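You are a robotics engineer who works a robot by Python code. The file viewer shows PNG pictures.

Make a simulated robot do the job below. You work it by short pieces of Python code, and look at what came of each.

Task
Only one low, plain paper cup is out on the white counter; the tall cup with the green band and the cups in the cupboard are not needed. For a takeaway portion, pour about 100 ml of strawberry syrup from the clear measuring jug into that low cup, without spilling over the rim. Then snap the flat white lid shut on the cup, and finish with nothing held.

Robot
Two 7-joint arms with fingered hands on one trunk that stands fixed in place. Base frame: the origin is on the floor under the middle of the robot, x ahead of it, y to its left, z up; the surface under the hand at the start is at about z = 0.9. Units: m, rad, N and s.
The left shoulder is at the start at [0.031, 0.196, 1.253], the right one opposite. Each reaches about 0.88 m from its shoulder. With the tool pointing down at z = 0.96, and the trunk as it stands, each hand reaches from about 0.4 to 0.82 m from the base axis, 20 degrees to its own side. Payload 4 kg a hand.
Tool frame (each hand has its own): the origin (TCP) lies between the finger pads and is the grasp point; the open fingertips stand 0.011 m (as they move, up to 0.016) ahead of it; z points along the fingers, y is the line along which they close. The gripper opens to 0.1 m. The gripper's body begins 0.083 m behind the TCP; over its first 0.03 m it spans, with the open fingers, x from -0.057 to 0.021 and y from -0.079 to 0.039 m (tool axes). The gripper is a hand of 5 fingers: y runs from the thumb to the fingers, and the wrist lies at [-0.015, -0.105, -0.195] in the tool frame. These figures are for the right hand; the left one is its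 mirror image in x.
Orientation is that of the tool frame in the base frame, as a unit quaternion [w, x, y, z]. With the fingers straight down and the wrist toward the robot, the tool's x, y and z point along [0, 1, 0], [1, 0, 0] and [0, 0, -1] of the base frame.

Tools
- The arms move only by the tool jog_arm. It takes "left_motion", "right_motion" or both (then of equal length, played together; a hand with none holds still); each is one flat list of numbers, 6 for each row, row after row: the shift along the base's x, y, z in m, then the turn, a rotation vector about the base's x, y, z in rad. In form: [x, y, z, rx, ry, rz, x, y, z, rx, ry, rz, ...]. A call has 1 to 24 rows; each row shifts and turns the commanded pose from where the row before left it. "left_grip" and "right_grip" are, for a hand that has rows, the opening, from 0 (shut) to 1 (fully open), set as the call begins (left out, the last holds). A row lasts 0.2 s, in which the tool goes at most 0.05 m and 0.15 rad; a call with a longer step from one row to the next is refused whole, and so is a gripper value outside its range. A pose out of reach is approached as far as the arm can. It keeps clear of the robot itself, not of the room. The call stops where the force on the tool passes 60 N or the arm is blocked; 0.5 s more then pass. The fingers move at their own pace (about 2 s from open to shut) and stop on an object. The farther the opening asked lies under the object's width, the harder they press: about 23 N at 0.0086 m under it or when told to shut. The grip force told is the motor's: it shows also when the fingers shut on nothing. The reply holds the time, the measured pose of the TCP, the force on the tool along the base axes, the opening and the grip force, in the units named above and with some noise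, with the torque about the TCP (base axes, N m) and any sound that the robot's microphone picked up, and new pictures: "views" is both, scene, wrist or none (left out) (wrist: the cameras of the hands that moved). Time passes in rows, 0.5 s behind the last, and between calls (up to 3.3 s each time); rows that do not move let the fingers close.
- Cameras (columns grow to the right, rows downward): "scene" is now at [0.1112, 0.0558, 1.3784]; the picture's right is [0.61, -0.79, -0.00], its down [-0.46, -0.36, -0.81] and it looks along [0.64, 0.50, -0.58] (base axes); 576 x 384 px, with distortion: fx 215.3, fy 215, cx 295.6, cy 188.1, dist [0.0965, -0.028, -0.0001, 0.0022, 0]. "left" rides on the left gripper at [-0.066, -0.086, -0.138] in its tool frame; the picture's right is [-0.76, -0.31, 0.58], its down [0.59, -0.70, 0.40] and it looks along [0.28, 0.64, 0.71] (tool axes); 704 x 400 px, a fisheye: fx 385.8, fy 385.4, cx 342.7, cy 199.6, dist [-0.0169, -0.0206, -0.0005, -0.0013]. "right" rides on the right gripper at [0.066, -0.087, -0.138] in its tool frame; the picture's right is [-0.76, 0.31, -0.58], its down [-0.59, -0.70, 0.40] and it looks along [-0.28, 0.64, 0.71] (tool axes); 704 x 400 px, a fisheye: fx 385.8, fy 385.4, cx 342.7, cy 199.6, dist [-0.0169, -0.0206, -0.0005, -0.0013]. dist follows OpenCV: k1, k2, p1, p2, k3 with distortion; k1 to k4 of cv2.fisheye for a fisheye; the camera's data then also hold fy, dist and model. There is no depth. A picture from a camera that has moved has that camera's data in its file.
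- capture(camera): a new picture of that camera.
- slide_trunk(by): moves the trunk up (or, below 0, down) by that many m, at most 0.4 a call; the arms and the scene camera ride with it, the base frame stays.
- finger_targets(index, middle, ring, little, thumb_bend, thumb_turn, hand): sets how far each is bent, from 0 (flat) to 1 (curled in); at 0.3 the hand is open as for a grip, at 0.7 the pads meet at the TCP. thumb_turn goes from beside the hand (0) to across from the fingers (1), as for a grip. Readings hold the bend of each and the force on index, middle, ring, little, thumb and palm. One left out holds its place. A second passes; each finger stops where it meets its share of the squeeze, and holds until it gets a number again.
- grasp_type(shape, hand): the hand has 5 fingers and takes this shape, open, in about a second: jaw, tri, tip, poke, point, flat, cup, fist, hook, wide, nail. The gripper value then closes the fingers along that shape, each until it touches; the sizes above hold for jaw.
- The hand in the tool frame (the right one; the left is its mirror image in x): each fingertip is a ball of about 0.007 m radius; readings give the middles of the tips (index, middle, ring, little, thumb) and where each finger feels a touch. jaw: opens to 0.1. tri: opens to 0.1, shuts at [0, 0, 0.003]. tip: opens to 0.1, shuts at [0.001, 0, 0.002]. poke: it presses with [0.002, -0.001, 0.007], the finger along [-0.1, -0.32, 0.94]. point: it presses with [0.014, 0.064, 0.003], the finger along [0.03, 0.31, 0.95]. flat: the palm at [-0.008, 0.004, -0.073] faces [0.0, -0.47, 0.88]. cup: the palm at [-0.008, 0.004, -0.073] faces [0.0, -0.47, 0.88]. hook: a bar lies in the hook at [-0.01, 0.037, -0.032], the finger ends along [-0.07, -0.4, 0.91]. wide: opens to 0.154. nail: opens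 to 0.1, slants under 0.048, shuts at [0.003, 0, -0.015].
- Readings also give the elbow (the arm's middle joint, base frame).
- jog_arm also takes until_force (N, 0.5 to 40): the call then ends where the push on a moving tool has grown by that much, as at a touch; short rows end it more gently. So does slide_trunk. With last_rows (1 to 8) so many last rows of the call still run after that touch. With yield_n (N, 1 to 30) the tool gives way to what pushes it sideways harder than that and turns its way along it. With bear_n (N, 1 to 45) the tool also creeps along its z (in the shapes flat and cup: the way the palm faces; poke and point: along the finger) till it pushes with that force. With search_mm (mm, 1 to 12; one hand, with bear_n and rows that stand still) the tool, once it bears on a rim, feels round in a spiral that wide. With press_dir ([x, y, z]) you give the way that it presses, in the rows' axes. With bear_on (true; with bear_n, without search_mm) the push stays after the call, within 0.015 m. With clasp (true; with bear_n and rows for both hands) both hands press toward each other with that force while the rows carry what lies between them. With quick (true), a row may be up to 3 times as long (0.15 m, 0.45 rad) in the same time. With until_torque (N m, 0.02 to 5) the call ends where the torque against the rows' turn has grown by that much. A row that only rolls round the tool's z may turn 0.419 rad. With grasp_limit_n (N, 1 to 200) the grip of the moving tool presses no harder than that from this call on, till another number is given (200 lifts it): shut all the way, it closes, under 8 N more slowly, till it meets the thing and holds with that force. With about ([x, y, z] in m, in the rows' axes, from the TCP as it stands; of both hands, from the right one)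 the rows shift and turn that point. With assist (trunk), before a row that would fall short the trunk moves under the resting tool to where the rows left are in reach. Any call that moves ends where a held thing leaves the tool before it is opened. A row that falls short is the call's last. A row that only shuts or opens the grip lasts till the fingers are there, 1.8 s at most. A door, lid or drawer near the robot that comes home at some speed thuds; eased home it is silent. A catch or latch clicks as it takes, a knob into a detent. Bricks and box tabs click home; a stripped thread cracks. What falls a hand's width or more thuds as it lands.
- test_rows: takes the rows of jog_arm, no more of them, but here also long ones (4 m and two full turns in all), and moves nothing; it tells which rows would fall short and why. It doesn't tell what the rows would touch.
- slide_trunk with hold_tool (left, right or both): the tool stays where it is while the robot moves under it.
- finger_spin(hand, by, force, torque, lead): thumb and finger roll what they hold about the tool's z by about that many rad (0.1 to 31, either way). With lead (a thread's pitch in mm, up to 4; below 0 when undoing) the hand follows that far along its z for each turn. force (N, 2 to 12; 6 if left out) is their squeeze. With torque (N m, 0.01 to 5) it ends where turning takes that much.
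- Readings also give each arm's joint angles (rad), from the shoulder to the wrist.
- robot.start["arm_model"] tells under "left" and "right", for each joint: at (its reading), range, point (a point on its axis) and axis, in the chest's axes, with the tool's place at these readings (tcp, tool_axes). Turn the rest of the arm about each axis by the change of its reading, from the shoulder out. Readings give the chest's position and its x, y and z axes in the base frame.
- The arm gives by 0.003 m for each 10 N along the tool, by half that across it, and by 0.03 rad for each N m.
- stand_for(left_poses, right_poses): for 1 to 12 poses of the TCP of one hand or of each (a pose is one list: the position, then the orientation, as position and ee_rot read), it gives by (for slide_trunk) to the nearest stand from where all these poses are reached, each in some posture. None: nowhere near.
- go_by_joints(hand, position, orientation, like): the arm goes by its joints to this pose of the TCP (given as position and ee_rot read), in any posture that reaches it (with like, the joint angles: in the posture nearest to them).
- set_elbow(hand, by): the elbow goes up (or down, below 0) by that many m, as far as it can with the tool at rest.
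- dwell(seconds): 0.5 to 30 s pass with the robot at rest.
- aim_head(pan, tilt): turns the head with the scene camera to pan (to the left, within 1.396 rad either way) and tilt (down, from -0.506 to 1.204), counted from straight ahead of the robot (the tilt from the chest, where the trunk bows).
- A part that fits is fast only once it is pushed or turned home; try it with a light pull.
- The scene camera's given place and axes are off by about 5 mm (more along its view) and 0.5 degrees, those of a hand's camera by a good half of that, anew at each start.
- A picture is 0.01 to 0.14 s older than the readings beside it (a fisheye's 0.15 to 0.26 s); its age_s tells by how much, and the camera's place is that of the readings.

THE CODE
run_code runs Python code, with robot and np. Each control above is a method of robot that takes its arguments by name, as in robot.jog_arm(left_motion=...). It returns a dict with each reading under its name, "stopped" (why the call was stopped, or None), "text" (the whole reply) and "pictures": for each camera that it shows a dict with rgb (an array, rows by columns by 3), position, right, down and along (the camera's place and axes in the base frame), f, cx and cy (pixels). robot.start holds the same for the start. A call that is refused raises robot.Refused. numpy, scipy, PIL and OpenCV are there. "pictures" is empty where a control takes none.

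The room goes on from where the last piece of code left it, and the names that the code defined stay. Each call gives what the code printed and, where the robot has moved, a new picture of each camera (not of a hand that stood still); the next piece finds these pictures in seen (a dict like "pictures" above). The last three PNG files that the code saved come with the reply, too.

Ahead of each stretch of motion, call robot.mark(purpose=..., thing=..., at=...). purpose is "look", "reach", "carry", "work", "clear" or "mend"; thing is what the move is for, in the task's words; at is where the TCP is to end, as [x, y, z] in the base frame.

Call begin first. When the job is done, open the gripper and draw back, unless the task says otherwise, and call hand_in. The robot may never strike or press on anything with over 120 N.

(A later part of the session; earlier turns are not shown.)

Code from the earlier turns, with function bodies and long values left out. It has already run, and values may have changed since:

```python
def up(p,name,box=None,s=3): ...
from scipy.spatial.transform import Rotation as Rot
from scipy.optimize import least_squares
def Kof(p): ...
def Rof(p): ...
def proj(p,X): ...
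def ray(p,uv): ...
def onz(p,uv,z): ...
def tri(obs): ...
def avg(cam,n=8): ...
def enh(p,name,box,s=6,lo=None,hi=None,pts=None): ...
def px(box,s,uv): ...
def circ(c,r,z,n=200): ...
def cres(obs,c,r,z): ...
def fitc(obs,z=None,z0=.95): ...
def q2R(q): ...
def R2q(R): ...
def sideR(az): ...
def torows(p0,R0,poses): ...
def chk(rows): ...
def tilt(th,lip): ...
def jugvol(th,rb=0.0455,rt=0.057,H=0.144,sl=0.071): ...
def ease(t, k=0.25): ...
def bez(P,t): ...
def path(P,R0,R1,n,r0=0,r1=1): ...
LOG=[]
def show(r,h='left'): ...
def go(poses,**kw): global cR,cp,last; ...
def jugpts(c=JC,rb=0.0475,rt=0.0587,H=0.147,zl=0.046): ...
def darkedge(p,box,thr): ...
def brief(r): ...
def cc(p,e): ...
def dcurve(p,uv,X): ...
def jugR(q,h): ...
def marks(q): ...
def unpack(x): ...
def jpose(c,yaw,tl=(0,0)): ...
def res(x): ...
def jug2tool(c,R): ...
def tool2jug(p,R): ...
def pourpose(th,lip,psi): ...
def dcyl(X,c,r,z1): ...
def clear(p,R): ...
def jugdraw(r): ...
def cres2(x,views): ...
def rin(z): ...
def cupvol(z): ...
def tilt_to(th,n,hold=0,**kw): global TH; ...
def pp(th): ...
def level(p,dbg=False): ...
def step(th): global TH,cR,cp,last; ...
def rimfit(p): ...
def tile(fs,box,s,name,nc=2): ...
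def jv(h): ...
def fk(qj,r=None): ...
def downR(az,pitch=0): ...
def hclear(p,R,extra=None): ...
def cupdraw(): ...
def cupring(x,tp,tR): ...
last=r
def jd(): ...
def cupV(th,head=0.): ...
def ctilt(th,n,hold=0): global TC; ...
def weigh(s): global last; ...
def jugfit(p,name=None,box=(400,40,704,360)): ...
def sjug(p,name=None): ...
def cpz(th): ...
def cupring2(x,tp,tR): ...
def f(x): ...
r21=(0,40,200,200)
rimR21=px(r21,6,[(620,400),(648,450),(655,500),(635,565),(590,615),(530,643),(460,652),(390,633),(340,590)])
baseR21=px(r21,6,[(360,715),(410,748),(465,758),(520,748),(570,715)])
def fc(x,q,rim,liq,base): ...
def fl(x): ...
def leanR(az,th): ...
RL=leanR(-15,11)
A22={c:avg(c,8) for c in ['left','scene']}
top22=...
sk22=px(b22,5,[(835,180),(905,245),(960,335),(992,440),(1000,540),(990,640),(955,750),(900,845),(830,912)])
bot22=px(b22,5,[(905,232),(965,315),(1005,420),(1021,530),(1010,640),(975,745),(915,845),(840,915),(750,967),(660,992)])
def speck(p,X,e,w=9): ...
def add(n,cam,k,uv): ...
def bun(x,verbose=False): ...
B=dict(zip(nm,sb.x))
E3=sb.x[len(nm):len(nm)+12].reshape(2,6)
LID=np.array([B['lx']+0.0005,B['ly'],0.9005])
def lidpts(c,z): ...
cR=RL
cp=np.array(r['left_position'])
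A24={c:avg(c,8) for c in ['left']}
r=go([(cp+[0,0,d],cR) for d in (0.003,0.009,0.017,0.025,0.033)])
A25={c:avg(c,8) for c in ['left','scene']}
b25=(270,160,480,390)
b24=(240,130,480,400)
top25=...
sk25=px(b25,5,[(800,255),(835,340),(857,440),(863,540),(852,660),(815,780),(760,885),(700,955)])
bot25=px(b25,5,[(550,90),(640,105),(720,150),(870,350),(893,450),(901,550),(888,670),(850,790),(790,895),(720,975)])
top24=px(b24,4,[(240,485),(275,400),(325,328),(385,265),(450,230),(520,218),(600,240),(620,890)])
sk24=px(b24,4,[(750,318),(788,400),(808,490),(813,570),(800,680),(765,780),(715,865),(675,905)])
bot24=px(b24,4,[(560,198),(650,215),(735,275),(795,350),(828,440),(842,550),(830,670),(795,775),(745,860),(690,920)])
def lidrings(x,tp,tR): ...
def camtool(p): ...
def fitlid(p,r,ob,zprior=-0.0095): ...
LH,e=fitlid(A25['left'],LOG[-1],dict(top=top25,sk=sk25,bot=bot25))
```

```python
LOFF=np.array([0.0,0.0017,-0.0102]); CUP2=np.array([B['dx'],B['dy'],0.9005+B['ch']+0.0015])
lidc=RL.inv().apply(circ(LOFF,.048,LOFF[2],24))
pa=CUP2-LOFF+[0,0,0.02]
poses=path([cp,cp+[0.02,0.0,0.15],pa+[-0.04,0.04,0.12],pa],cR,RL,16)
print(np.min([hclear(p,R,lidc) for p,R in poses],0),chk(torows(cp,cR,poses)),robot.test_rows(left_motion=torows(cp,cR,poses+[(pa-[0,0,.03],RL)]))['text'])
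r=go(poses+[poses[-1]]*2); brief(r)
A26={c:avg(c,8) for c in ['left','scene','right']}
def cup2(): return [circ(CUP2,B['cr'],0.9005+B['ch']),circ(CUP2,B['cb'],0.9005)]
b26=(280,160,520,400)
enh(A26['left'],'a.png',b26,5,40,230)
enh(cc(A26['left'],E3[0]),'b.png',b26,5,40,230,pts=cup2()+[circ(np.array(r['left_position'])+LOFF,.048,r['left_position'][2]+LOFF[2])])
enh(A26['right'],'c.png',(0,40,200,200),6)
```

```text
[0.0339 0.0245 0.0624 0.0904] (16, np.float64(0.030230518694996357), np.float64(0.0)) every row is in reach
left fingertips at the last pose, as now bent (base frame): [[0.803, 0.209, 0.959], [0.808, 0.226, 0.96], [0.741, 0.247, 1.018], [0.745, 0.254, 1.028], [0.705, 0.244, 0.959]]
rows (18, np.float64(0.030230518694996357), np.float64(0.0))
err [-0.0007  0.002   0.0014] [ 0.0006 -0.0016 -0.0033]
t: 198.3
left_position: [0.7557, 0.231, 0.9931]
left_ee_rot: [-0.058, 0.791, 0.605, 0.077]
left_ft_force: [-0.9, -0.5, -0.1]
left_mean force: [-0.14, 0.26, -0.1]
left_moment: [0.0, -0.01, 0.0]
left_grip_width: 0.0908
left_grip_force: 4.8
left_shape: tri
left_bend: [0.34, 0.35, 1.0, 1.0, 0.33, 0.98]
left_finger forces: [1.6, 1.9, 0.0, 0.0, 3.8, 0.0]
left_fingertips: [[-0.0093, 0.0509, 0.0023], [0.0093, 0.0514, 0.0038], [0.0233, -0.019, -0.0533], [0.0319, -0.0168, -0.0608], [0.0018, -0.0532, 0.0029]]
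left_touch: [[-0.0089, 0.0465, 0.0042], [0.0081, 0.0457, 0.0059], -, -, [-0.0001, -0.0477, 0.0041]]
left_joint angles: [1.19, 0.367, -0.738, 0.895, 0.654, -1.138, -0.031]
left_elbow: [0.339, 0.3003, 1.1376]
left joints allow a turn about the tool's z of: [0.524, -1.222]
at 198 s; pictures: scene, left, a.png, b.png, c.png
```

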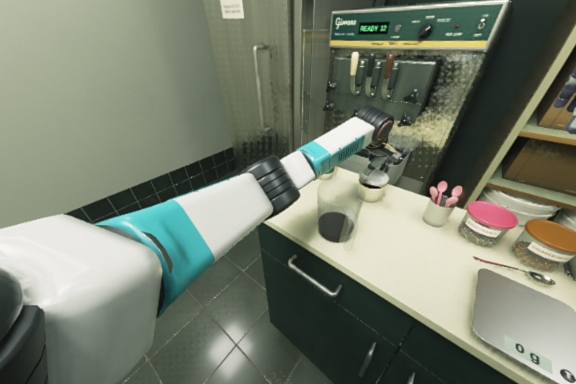

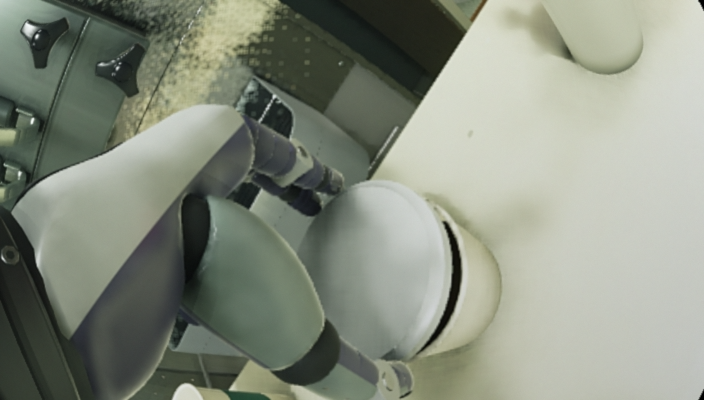

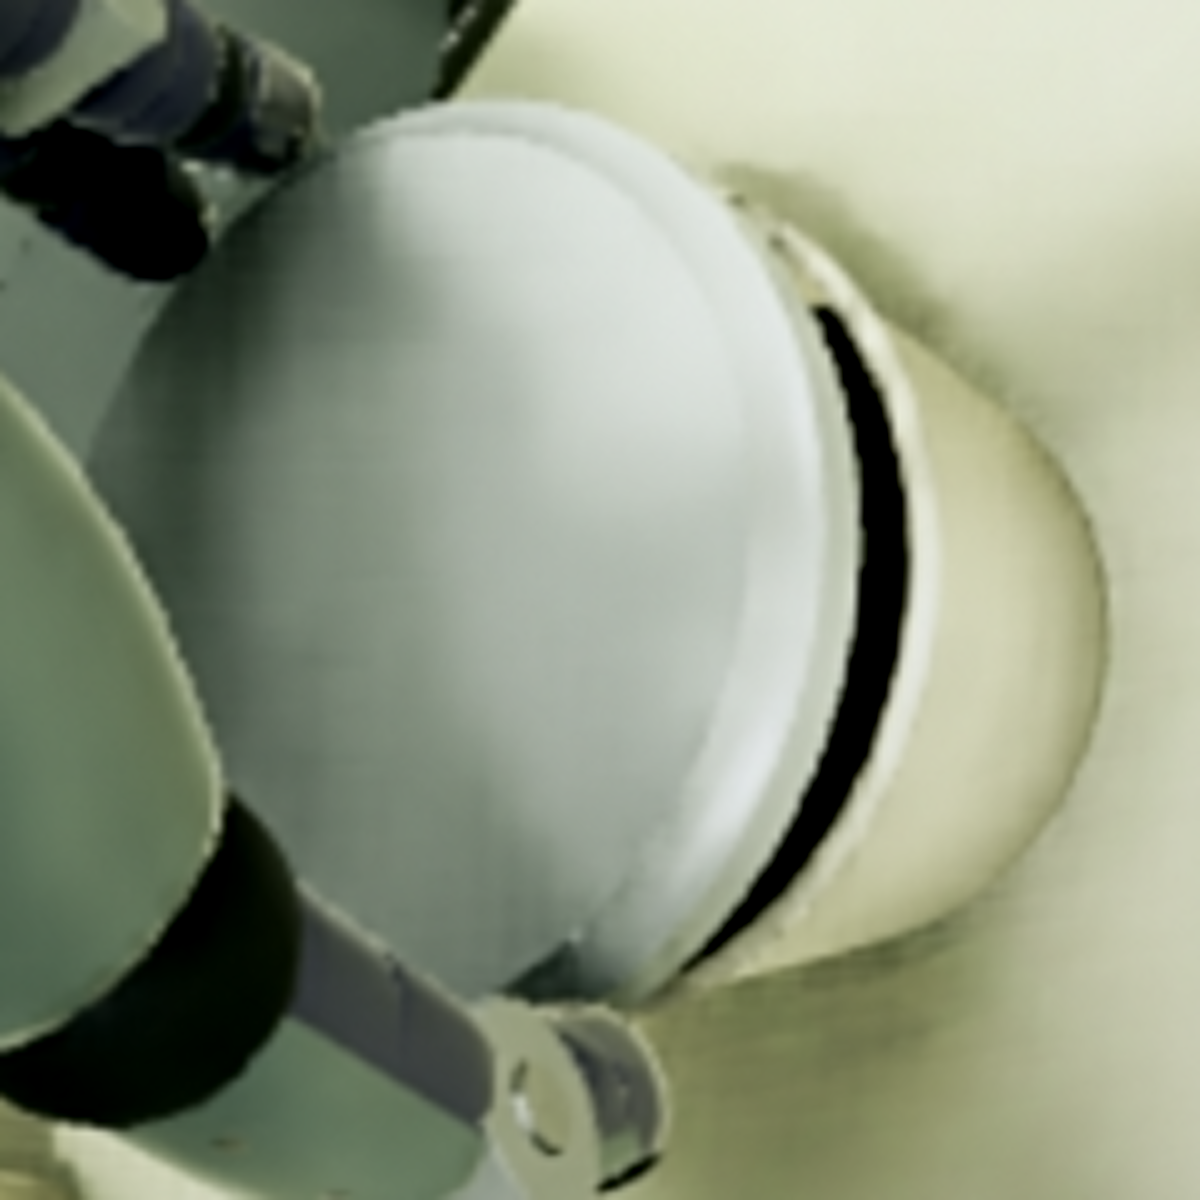

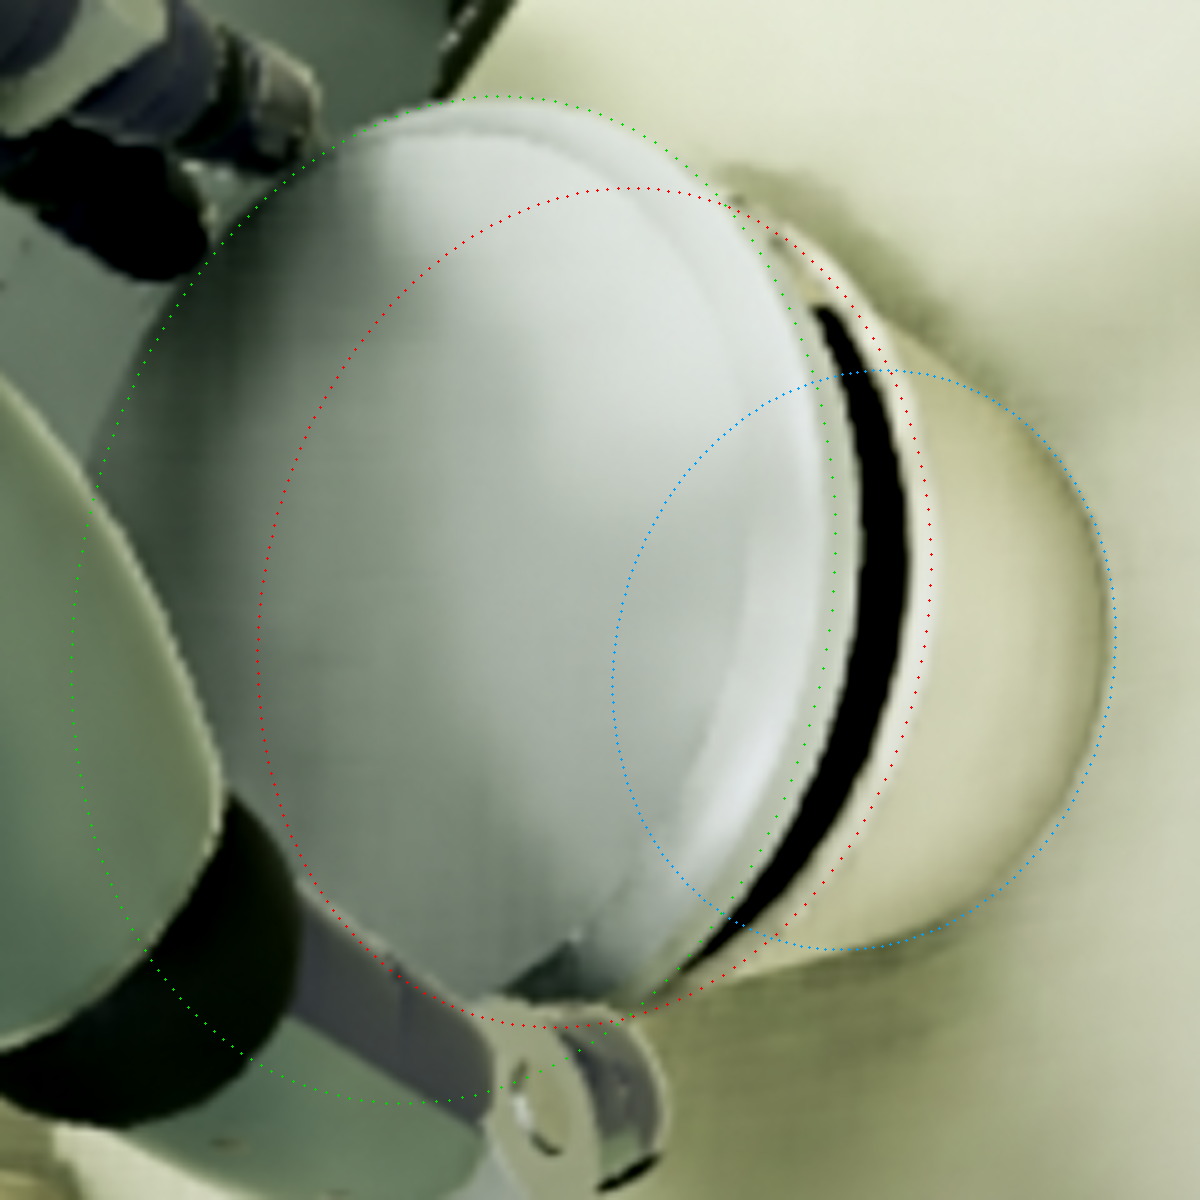

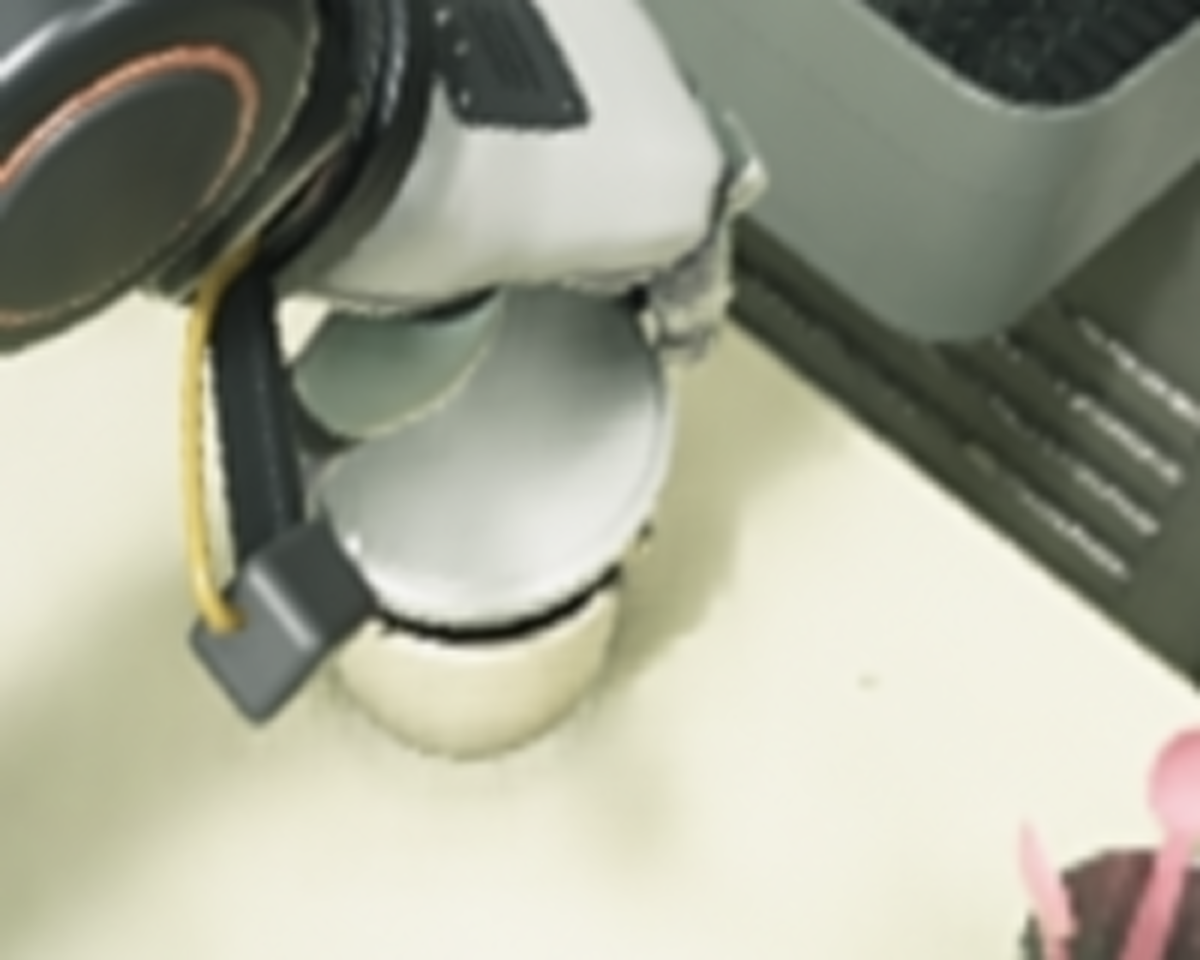

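```python
def hullpts(q,rings):
    U=np.concatenate([proj(q,X) for X in rings]); from scipy.spatial import ConvexHull
    return U[ConvexHull(U).vertices]
def dpoly(U,uv):
    A=U; d=np.roll(U,-1,0)-A; w=uv[:,None,:]-A[None]; t=np.clip((w*d).sum(2)/np.maximum((d*d).sum(1),1e-12),0,1)
    v=w-t[...,None]*d; n=np.linalg.norm(v,axis=2); i=n.argmin(1); k=np.arange(len(uv))
    return n[k,i]*np.sign(d[i,0]*v[k,i,1]-d[i,1]*v[k,i,0]+1e-15)
ob26=dict(top=px(b26,5,[(440,128),(520,138),(600,180),(670,255),(720,340),(742,620),(705,750),(650,860),(580,940)]),
 sk=px(b26,5,[(790,320),(812,420),(823,530),(818,640),(790,760),(735,870),(665,960)]),
 sil=px(b26,5,[(92,460),(128,365),(185,278),(270,192),(360,128),(430,104),(500,100),(580,112),(660,155),(815,315),(848,410),(862,520),(856,640),(825,750),(770,860),(690,965)]))
ob25=dict(top=top25[4:],sk=sk25,sil=np.r_[top25[:4],bot25])
ob24=dict(top=top24[4:],sk=sk24,sil=np.r_[top24[:4],bot24])
ob22=dict(top=top22[5:11],sk=sk22[1:],sil=np.r_[top22[:5],top22[11:],bot22])
obR=dict(sil=px(r21,6,[(385,605),(440,622),(490,627),(550,608),(605,568),(650,500),(672,420),(668,350)]))
def rings(pr,c,tl):
    Rl=Rot.from_rotvec([tl[0],tl[1],0])
    return dict(bot=Rl.apply(circ((0,0),pr[0],0,120))+c,sk=Rl.apply(circ((0,0),pr[1],pr[2],120))+c,top=Rl.apply(circ((0,0),pr[3],pr[4],120))+c)
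def lres(q,C,ob):
    return np.concatenate([(dpoly(hullpts(q,C.values()),uv) if k=='sil' else dcurve(q,uv,C[k]))/(0.5 if k=='sil' else .9) for k,uv in ob.items()])
rim26=px(b26,5,[(790,240),(845,295),(890,380),(917,470),(926,570),(915,670),(885,775),(840,860),(780,925),(720,972)])
base26=px(b26,5,[(1030,430),(1085,520),(1108,620),(1095,720),(1055,810),(995,885),(930,930)])
rimR26=px(r21,6,[(400,636),(460,652),(530,643),(590,613)])
tp26=np.array(last['left_position'])
def f(x):
    pr=x[:5]; out=[]
    out.append(lres(cc(A22['left'],E3[0]),rings(pr,np.array([x[5],x[6],x[7]]),(0,0)),ob22))
    out.append(lres(cc(A24['left'],E3[0]),rings(pr,np.array([x[8],x[9],x[10]]),(0,0)),ob24))
    l=cc(A26['left'],E3[0]); C=rings(pr,x[11:14],x[14:16]); out.append(lres(l,C,ob26))
    out.append(dcurve(l,rim26,circ(x[16:18],B['cr'],x[18]+B['ch']))/.5); out.append(dcurve(l,base26,circ(x[16:18],B['cb']-.0004,x[18]))/.9)
    q=cc(A26['right'],E3[1]); q['cx']+=x[19]*100; q['cy']+=x[20]*100
    out.append(lres(q,C,obR)); out.append(dcurve(q,np.r_[rimR21],circ(x[16:18],B['cr'],x[18]+B['ch']))/.5); out.append(dcurve(q,baseR21,circ(x[16:18],B['cb']-.0004,x[18]))/.9)
    out.append([(x[7]-.9005)/.001,(x[10]-.9005)/.001,(x[18]-.9005)/.001,(x[13]-tp26[2]+.0105)/.0015,x[19]*50,x[20]*50,x[14]/.04,x[15]/.04])
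    return np.concatenate(out)
x=np.r_[.048,.047,.004,.043,.007,LID,LID,tp26+LOFF,0,0,CUP2[:2],.9005,0,0]
s=least_squares(f,x,x_scale=.01,loss='soft_l1'); sd_=np.sqrt(np.diag(np.linalg.inv(s.jac.T@s.jac)))
print('profile',s.x[:5],sd_[:5]); print(s.x[5:11]); print('lid',s.x[11:16],sd_[11:16]); print('cup',s.x[16:19],sd_[16:19],s.x[19:]); print('lid-cup',s.x[11:13]-s.x[16:18],s.x[13]-s.x[18]-B['ch'],np.std(s.fun)); X26=s.x
enh(cc(A26['left'],E3[0]),'a.png',b26,5,40,230,pts=list(rings(X26[:5],X26[11:14],X26[14:16]).values())+[circ(X26[16:18],B['cr'],X26[18]+B['ch'])])
```

```text
profile [0.0457 0.0459 0.0055 0.0415 0.0095] [0.0004 0.0003 0.0005 0.0003 0.0005]
[0.5573 0.4082 0.9001 0.5589 0.4068 0.901 ]
lid [ 0.7537  0.2307  0.9811  0.0208 -0.0163] [0.0009 0.0004 0.0011 0.0102 0.0106]
cup [0.7567 0.2308 0.9007] [0.0004 0.0003 0.0009] [0.0087 0.0027]
lid-cup [-0.0029 -0.0001] 0.020871982521413715 0.9523116584786895
at 198 s; pictures: a.png
```

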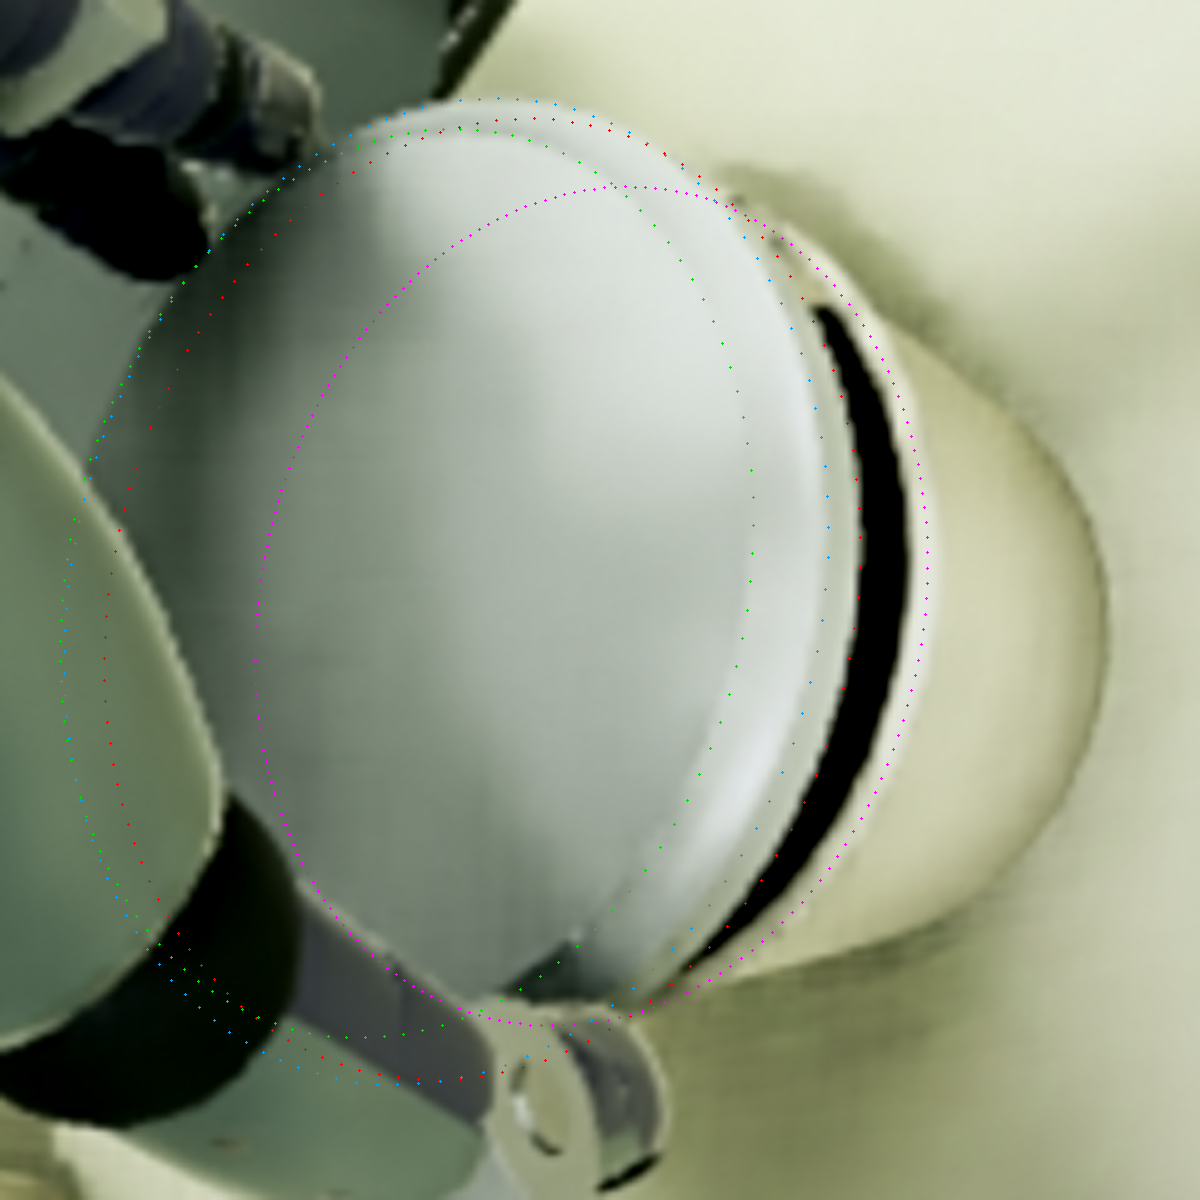

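```python
R26=q2R(last['left_ee_rot']); lid_t=R26.inv().apply(X26[11:14]-tp26); lidR_t=R26.inv()*Rot.from_rotvec([X26[14],X26[15],0])
Rn=Rot.from_rotvec([-0.014,0.012,0])*cR
robot.mark(purpose='carry',thing='flat white lid',at=[0.758,0.2305,0.972])
pn=cp+[0.002,0.0006,-0.0145]
r=go(path([cp,pn],cR,Rn,4)+[(pn,Rn)]); brief(r)
A27={c:avg(c,8) for c in ['left','right']}
tp,tR=np.array(r['left_position']),q2R(r['left_ee_rot']); lc=tp+tR.apply(lid_t); lt=(tR*lidR_t).apply([0,0,1]); print('lid',lc,lt,'lid-cup',lc[:2]-X26[16:18])
enh(cc(A27['left'],E3[0]),'a.png',b26,5,40,230,pts=[circ(lc,X26[0],lc[2]),circ(X26[16:18],B['cr'],X26[18]+B['ch']),circ(X26[16:18],B['cb'],X26[18])])
enh(A27['right'],'c.png',(20,70,140,180),9)
```

```text
rows (5, np.float64(0.004883191124209233), np.float64(0.0061463629715285874))
err [-0.0001  0.0033  0.0013] [ 0.0011  0.0036 -0.0004]
t: 200.5
left_position: [0.7583, 0.2329, 0.9785]
left_ee_rot: [-0.058, 0.791, 0.606, 0.066]
left_ft_force: [-0.8, -0.4, -0.4]
left_moment: [-0.05, -0.02, 0.01]
left_grip_width: 0.0908
left_grip_force: 5.0
left_shape: tri
left_bend: [0.34, 0.35, 1.0, 1.0, 0.33, 0.98]
left_finger forces: [1.6, 1.9, 0.0, 0.1, 3.9, 0.0]
left_fingertips: [[-0.0093, 0.0509, 0.0023], [0.0093, 0.0514, 0.0038], [0.0233, -0.019, -0.0533], [0.0319, -0.0168, -0.0608], [0.0018, -0.0532, 0.0029]]
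left_touch: [[-0.0082, 0.0454, 0.0038], [0.0081, 0.0453, 0.0062], -, -, [0.0005, -0.0465, 0.0042]]
left_joint angles: [1.19, 0.347, -0.731, 0.833, 0.668, -1.108, -0.061]
left_elbow: [0.3431, 0.2923, 1.1372]
left joints allow a turn about the tool's z of: [0.349, -1.222]
lid [0.7561 0.2324 0.9665] [ 0.001  -0.0074  1.    ] lid-cup [-0.0005  0.0016]
at 200 s; pictures: scene, left, a.png, c.png
```

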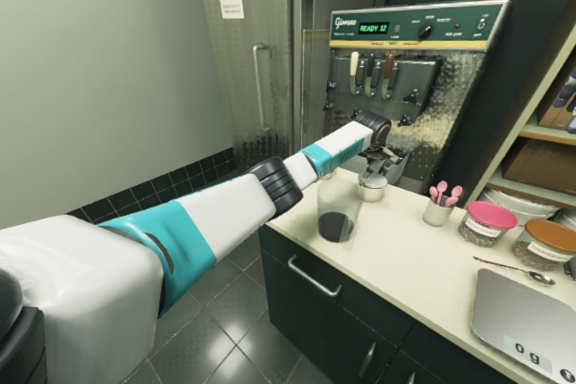

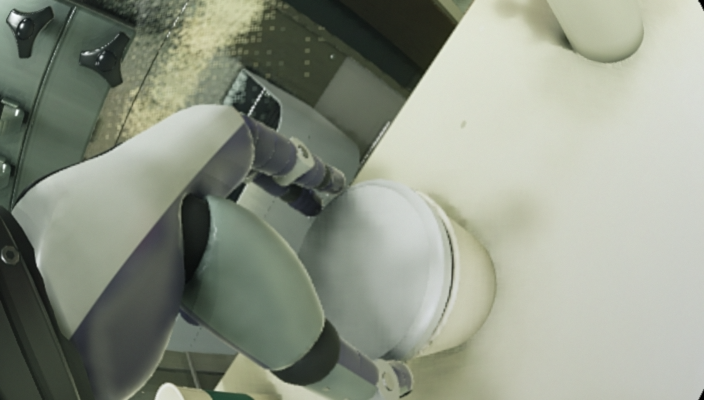

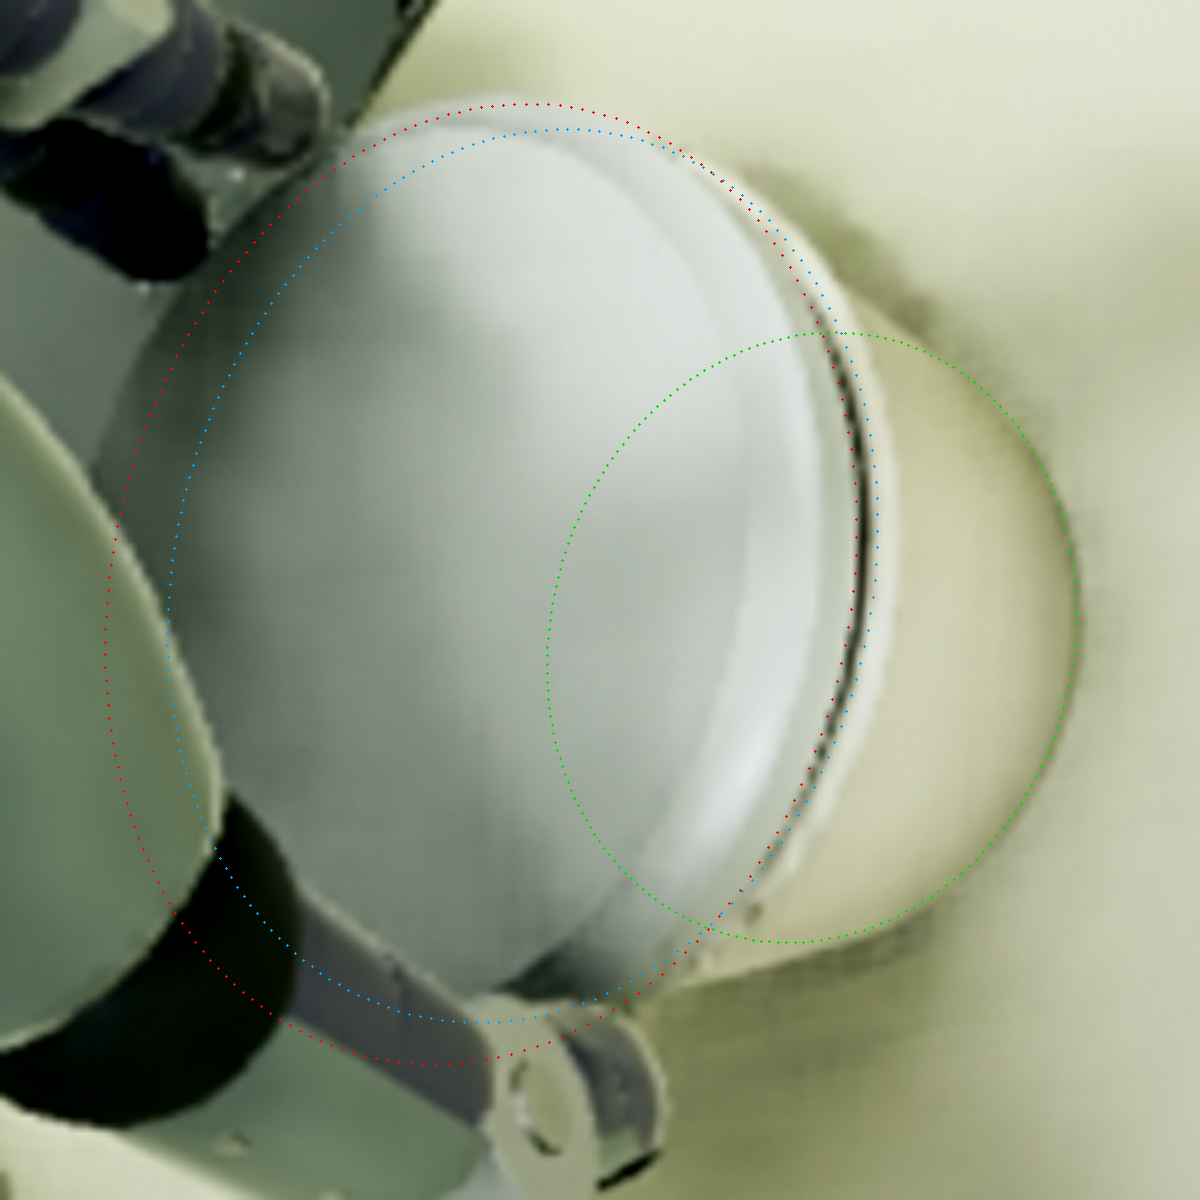

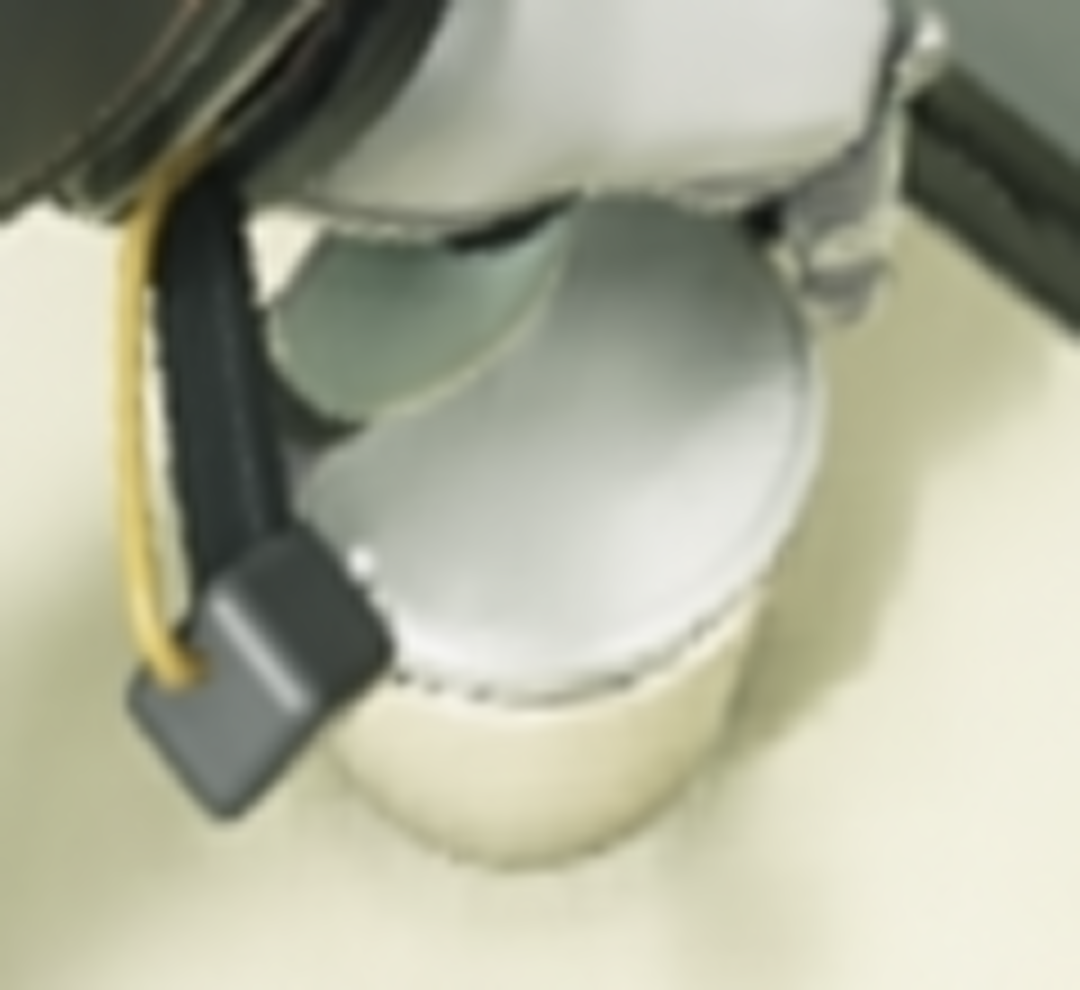

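```python
CT=X26[16:18]+[-0.0004,-0.0004]
def lidnow(r):
    tp,tR=np.array(r['left_position']),q2R(r['left_ee_rot']); lc=tp+tR.apply(lid_t); return lc,lc[:2]-CT
r=go([(cp+[0,-0.0018,-0.002],cR)]); lc,d=lidnow(r); print(lc,d,r['left_ft_force'])
corr=np.r_[-np.clip(d,-.002,.002)*0.8,0] if np.linalg.norm(d)>0.0007 else np.zeros(3)
r=go([(cp+corr+[0,0,-0.001-0.0015*i],cR) for i in range(8)],until_force=2.5); brief(r); print(lidnow(r))
A28={c:avg(c,8) for c in ['left','right']}
enh(cc(A28['left'],E3[0]),'a.png',b26,5,40,230,pts=[circ(X26[16:18],B['cr'],X26[18]+B['ch']),circ(X26[16:18],B['cb'],X26[18])])
enh(A28['right'],'c.png',(20,70,140,180),9)
```

```text
rows (1, np.float64(0.0026907248094147408), np.float64(0.0))
err [0.0009 0.0036 0.0003] [ 0.0011  0.0036 -0.0004]
[0.7571 0.2309 0.9635] [0.0009 0.0005] [-0.7, 0.3, 0.4]
rows (8, np.float64(0.0015000000000000568), np.float64(0.0))
err [0. 0. 0.] [0. 0. 0.]
t: 203.0
left_position: [0.7597, 0.2292, 0.9687]
left_ee_rot: [-0.057, 0.791, 0.606, 0.067]
left_ft_force: [-0.1, -0.5, 1.2]
left_moment: [-0.01, -0.1, 0.0]
left_grip_width: 0.0912
left_grip_force: 4.9
left_shape: tri
left_bend: [0.34, 0.35, 1.0, 1.0, 0.33, 0.99]
left_finger forces: [1.8, 2.4, 0.0, 0.0, 4.2, 0.0]
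left_fingertips: [[-0.0087, 0.051, 0.0022], [0.0093, 0.0514, 0.0038], [0.0233, -0.019, -0.0533], [0.0319, -0.0168, -0.0608], [0.0018, -0.0532, 0.0029]]
left_touch: [[-0.009, 0.0457, 0.0046], [0.008, 0.0459, 0.0066], -, -, [0.0005, -0.0469, 0.0036]]
left_joint angles: [1.176, 0.342, -0.733, 0.827, 0.661, -1.091, -0.056]
left_elbow: [0.3407, 0.2916, 1.1339]
left joints allow a turn about the tool's z of: [0.349, -1.222]
heard: snap
stopped in row 7 (left hand): the force on the tool changed by as much as was asked; the commanded pose now lies on the row's line, as far along as the tool got
(array([0.7576, 0.2287, 0.9567]), array([ 0.0013, -0.0017]))
at 203 s; pictures: scene, left, a.png, c.png
```

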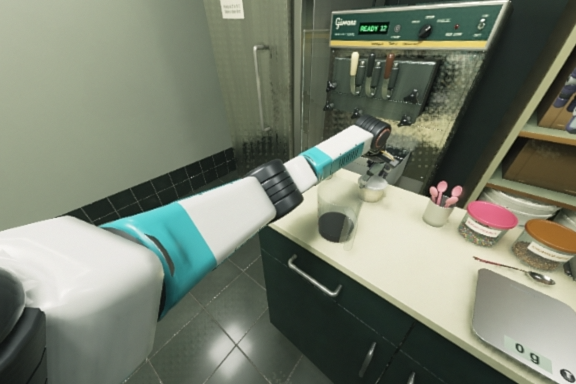

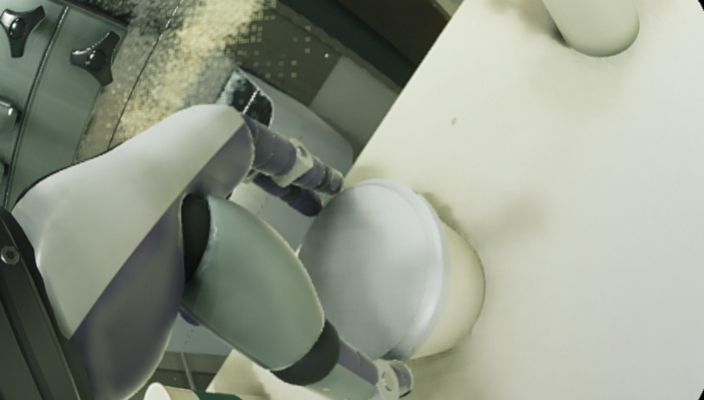

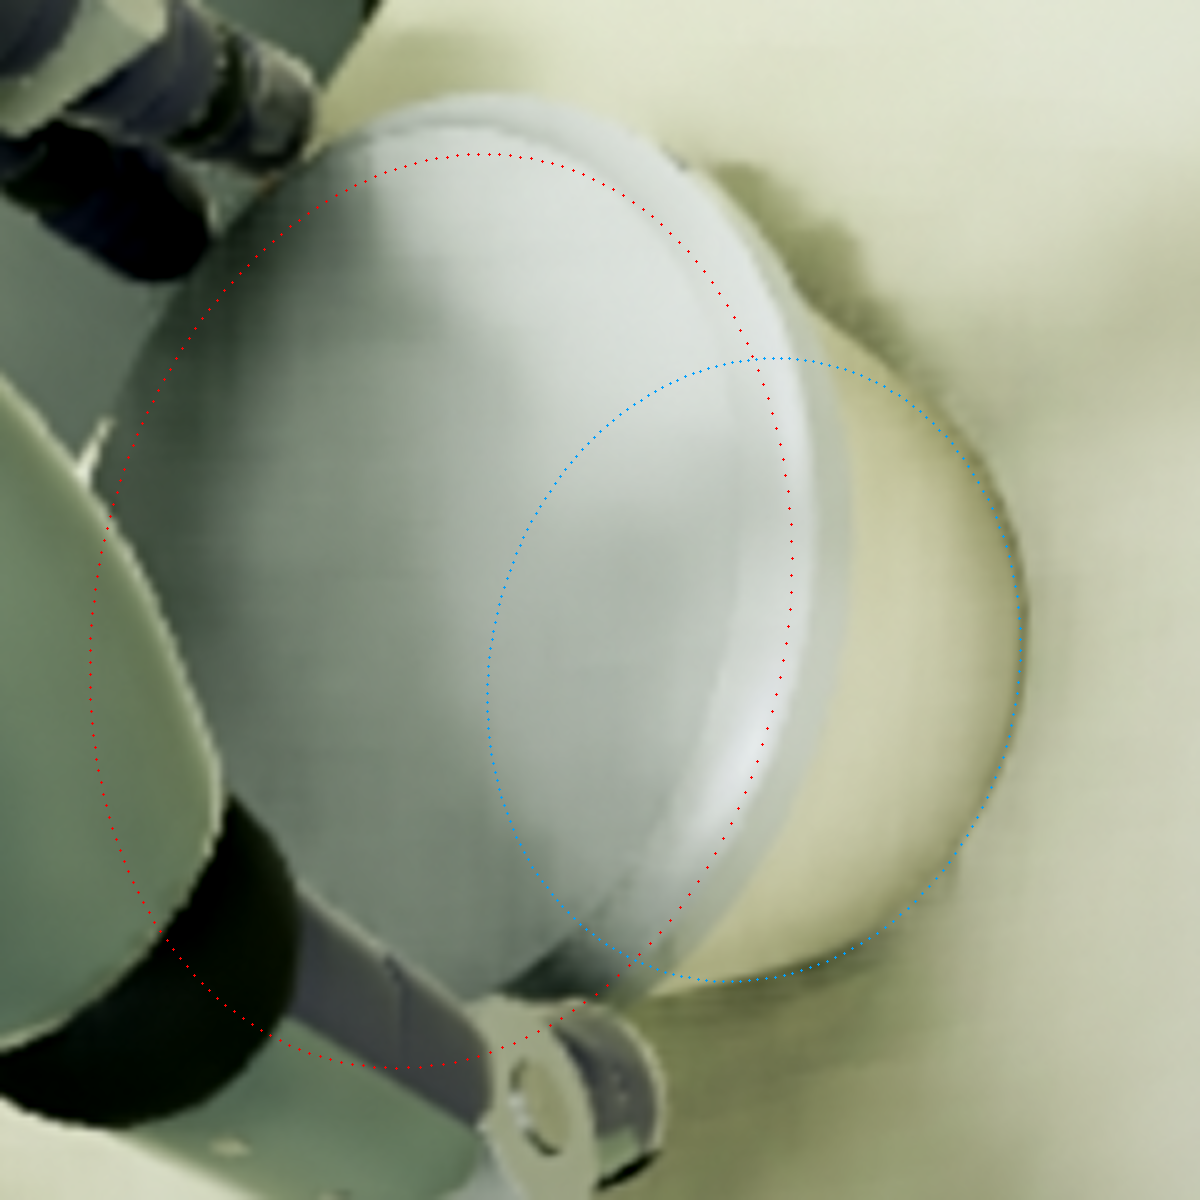

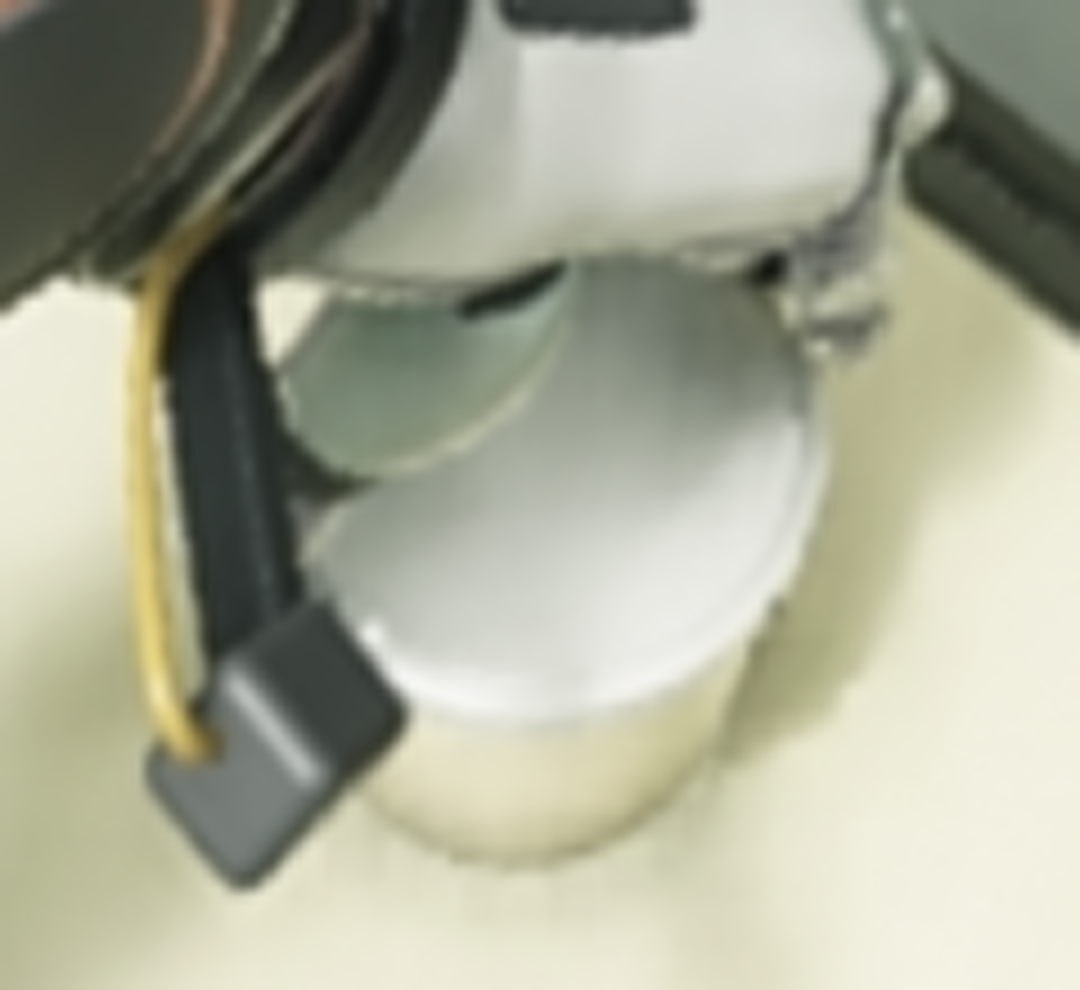

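```python
cR=Rn; z0=last['left_position'][2]
robot.mark(purpose='work',thing='flat white lid, pressed shut on the low cup',at=[float(v) for v in cp])
r=go([(cp,cR)]*4,bear_n=8,press_dir=[0,0,-1]); brief(r); cp=np.array(r['left_position'])
```

```text
rows (4, np.float64(0.0), np.float64(0.0))
err [-0.0027 -0.0004 -0.0012] [-0.0002 -0.0074 -0.003 ]
t: 204.3
left_position: [0.757, 0.2288, 0.9675]
left_ee_rot: [-0.054, 0.791, 0.605, 0.07]
left_ft_force: [-1.1, -0.2, 7.3]
left_mean force: [-0.67, 0.25, 4.61]
left_moment: [-0.03, -0.19, 0.01]
left_grip_width: 0.0912
left_grip_force: 4.8
left_shape: tri
left_bend: [0.34, 0.35, 1.0, 1.0, 0.33, 0.99]
left_finger forces: [2.5, 3.4, 0.1, 0.0, 4.9, 0.0]
left_fingertips: [[-0.0087, 0.051, 0.0022], [0.0093, 0.0514, 0.0038], [0.0233, -0.019, -0.0533], [0.0319, -0.0168, -0.0608], [0.0018, -0.0532, 0.0029]]
left_touch: [[-0.0097, 0.0456, 0.0046], [0.0075, 0.0456, 0.007], -, -, [0.0013, -0.0477, 0.0043]]
left_joint angles: [1.169, 0.346, -0.731, 0.838, 0.658, -1.082, -0.052]
left_elbow: [0.3396, 0.2947, 1.1312]
left joints allow a turn about the tool's z of: [0.349, -1.222]
at 204 s; pictures: scene
```

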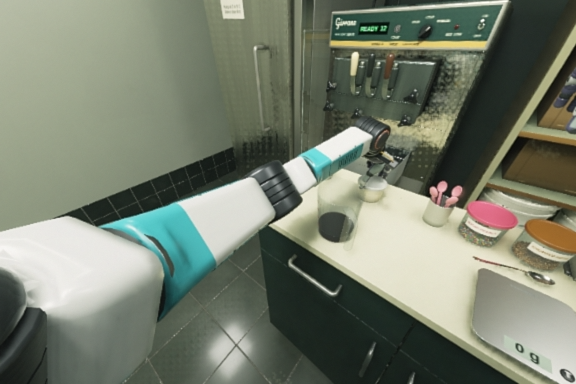

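```python
ph=cp+[0,0,0.0075]
r=go([(cp+[0,0,d],cR) for d in (0.0025,0.005,0.0075)]+[(ph,cR)]*7); brief(r)
A29={c:avg(c,6) for c in ['left']}
enh(cc(A29['left'],E3[0]),'a.png',b26,5,40,230,pts=[circ(X26[16:18],B['cb'],X26[18])])
```

```text
rows (10, np.float64(0.0025000000000000577), np.float64(0.0))
err [ 0.0005 -0.0012 -0.0041] [ 0.0009  0.0009 -0.0023]
t: 207.7
left_position: [0.7575, 0.2276, 0.9709]
left_ee_rot: [-0.057, 0.791, 0.605, 0.067]
left_ft_force: [-1.4, 0.2, -0.4]
left_mean force: [-0.29, 0.1, -0.52]
left_moment: [-0.01, -0.08, -0.01]
left_grip_width: 0.0913
left_grip_force: 4.6
left_shape: tri
left_bend: [0.34, 0.35, 1.0, 1.0, 0.33, 0.99]
left_finger forces: [1.3, 2.1, 0.0, 0.0, 3.5, 0.0]
left_fingertips: [[-0.0087, 0.0516, 0.0022], [0.0093, 0.0514, 0.0038], [0.0233, -0.019, -0.0533], [0.0319, -0.0168, -0.0608], [0.0018, -0.0532, 0.0029]]
left_touch: [[-0.0088, 0.0459, 0.0037], [0.0083, 0.046, 0.0071], -, -, [0.0012, -0.047, 0.0043]]
left_joint angles: [1.175, 0.344, -0.73, 0.838, 0.66, -1.098, -0.054]
left_elbow: [0.3396, 0.2913, 1.1347]
left joints allow a turn about the tool's z of: [0.349, -1.222]
at 208 s; pictures: scene, a.png
```

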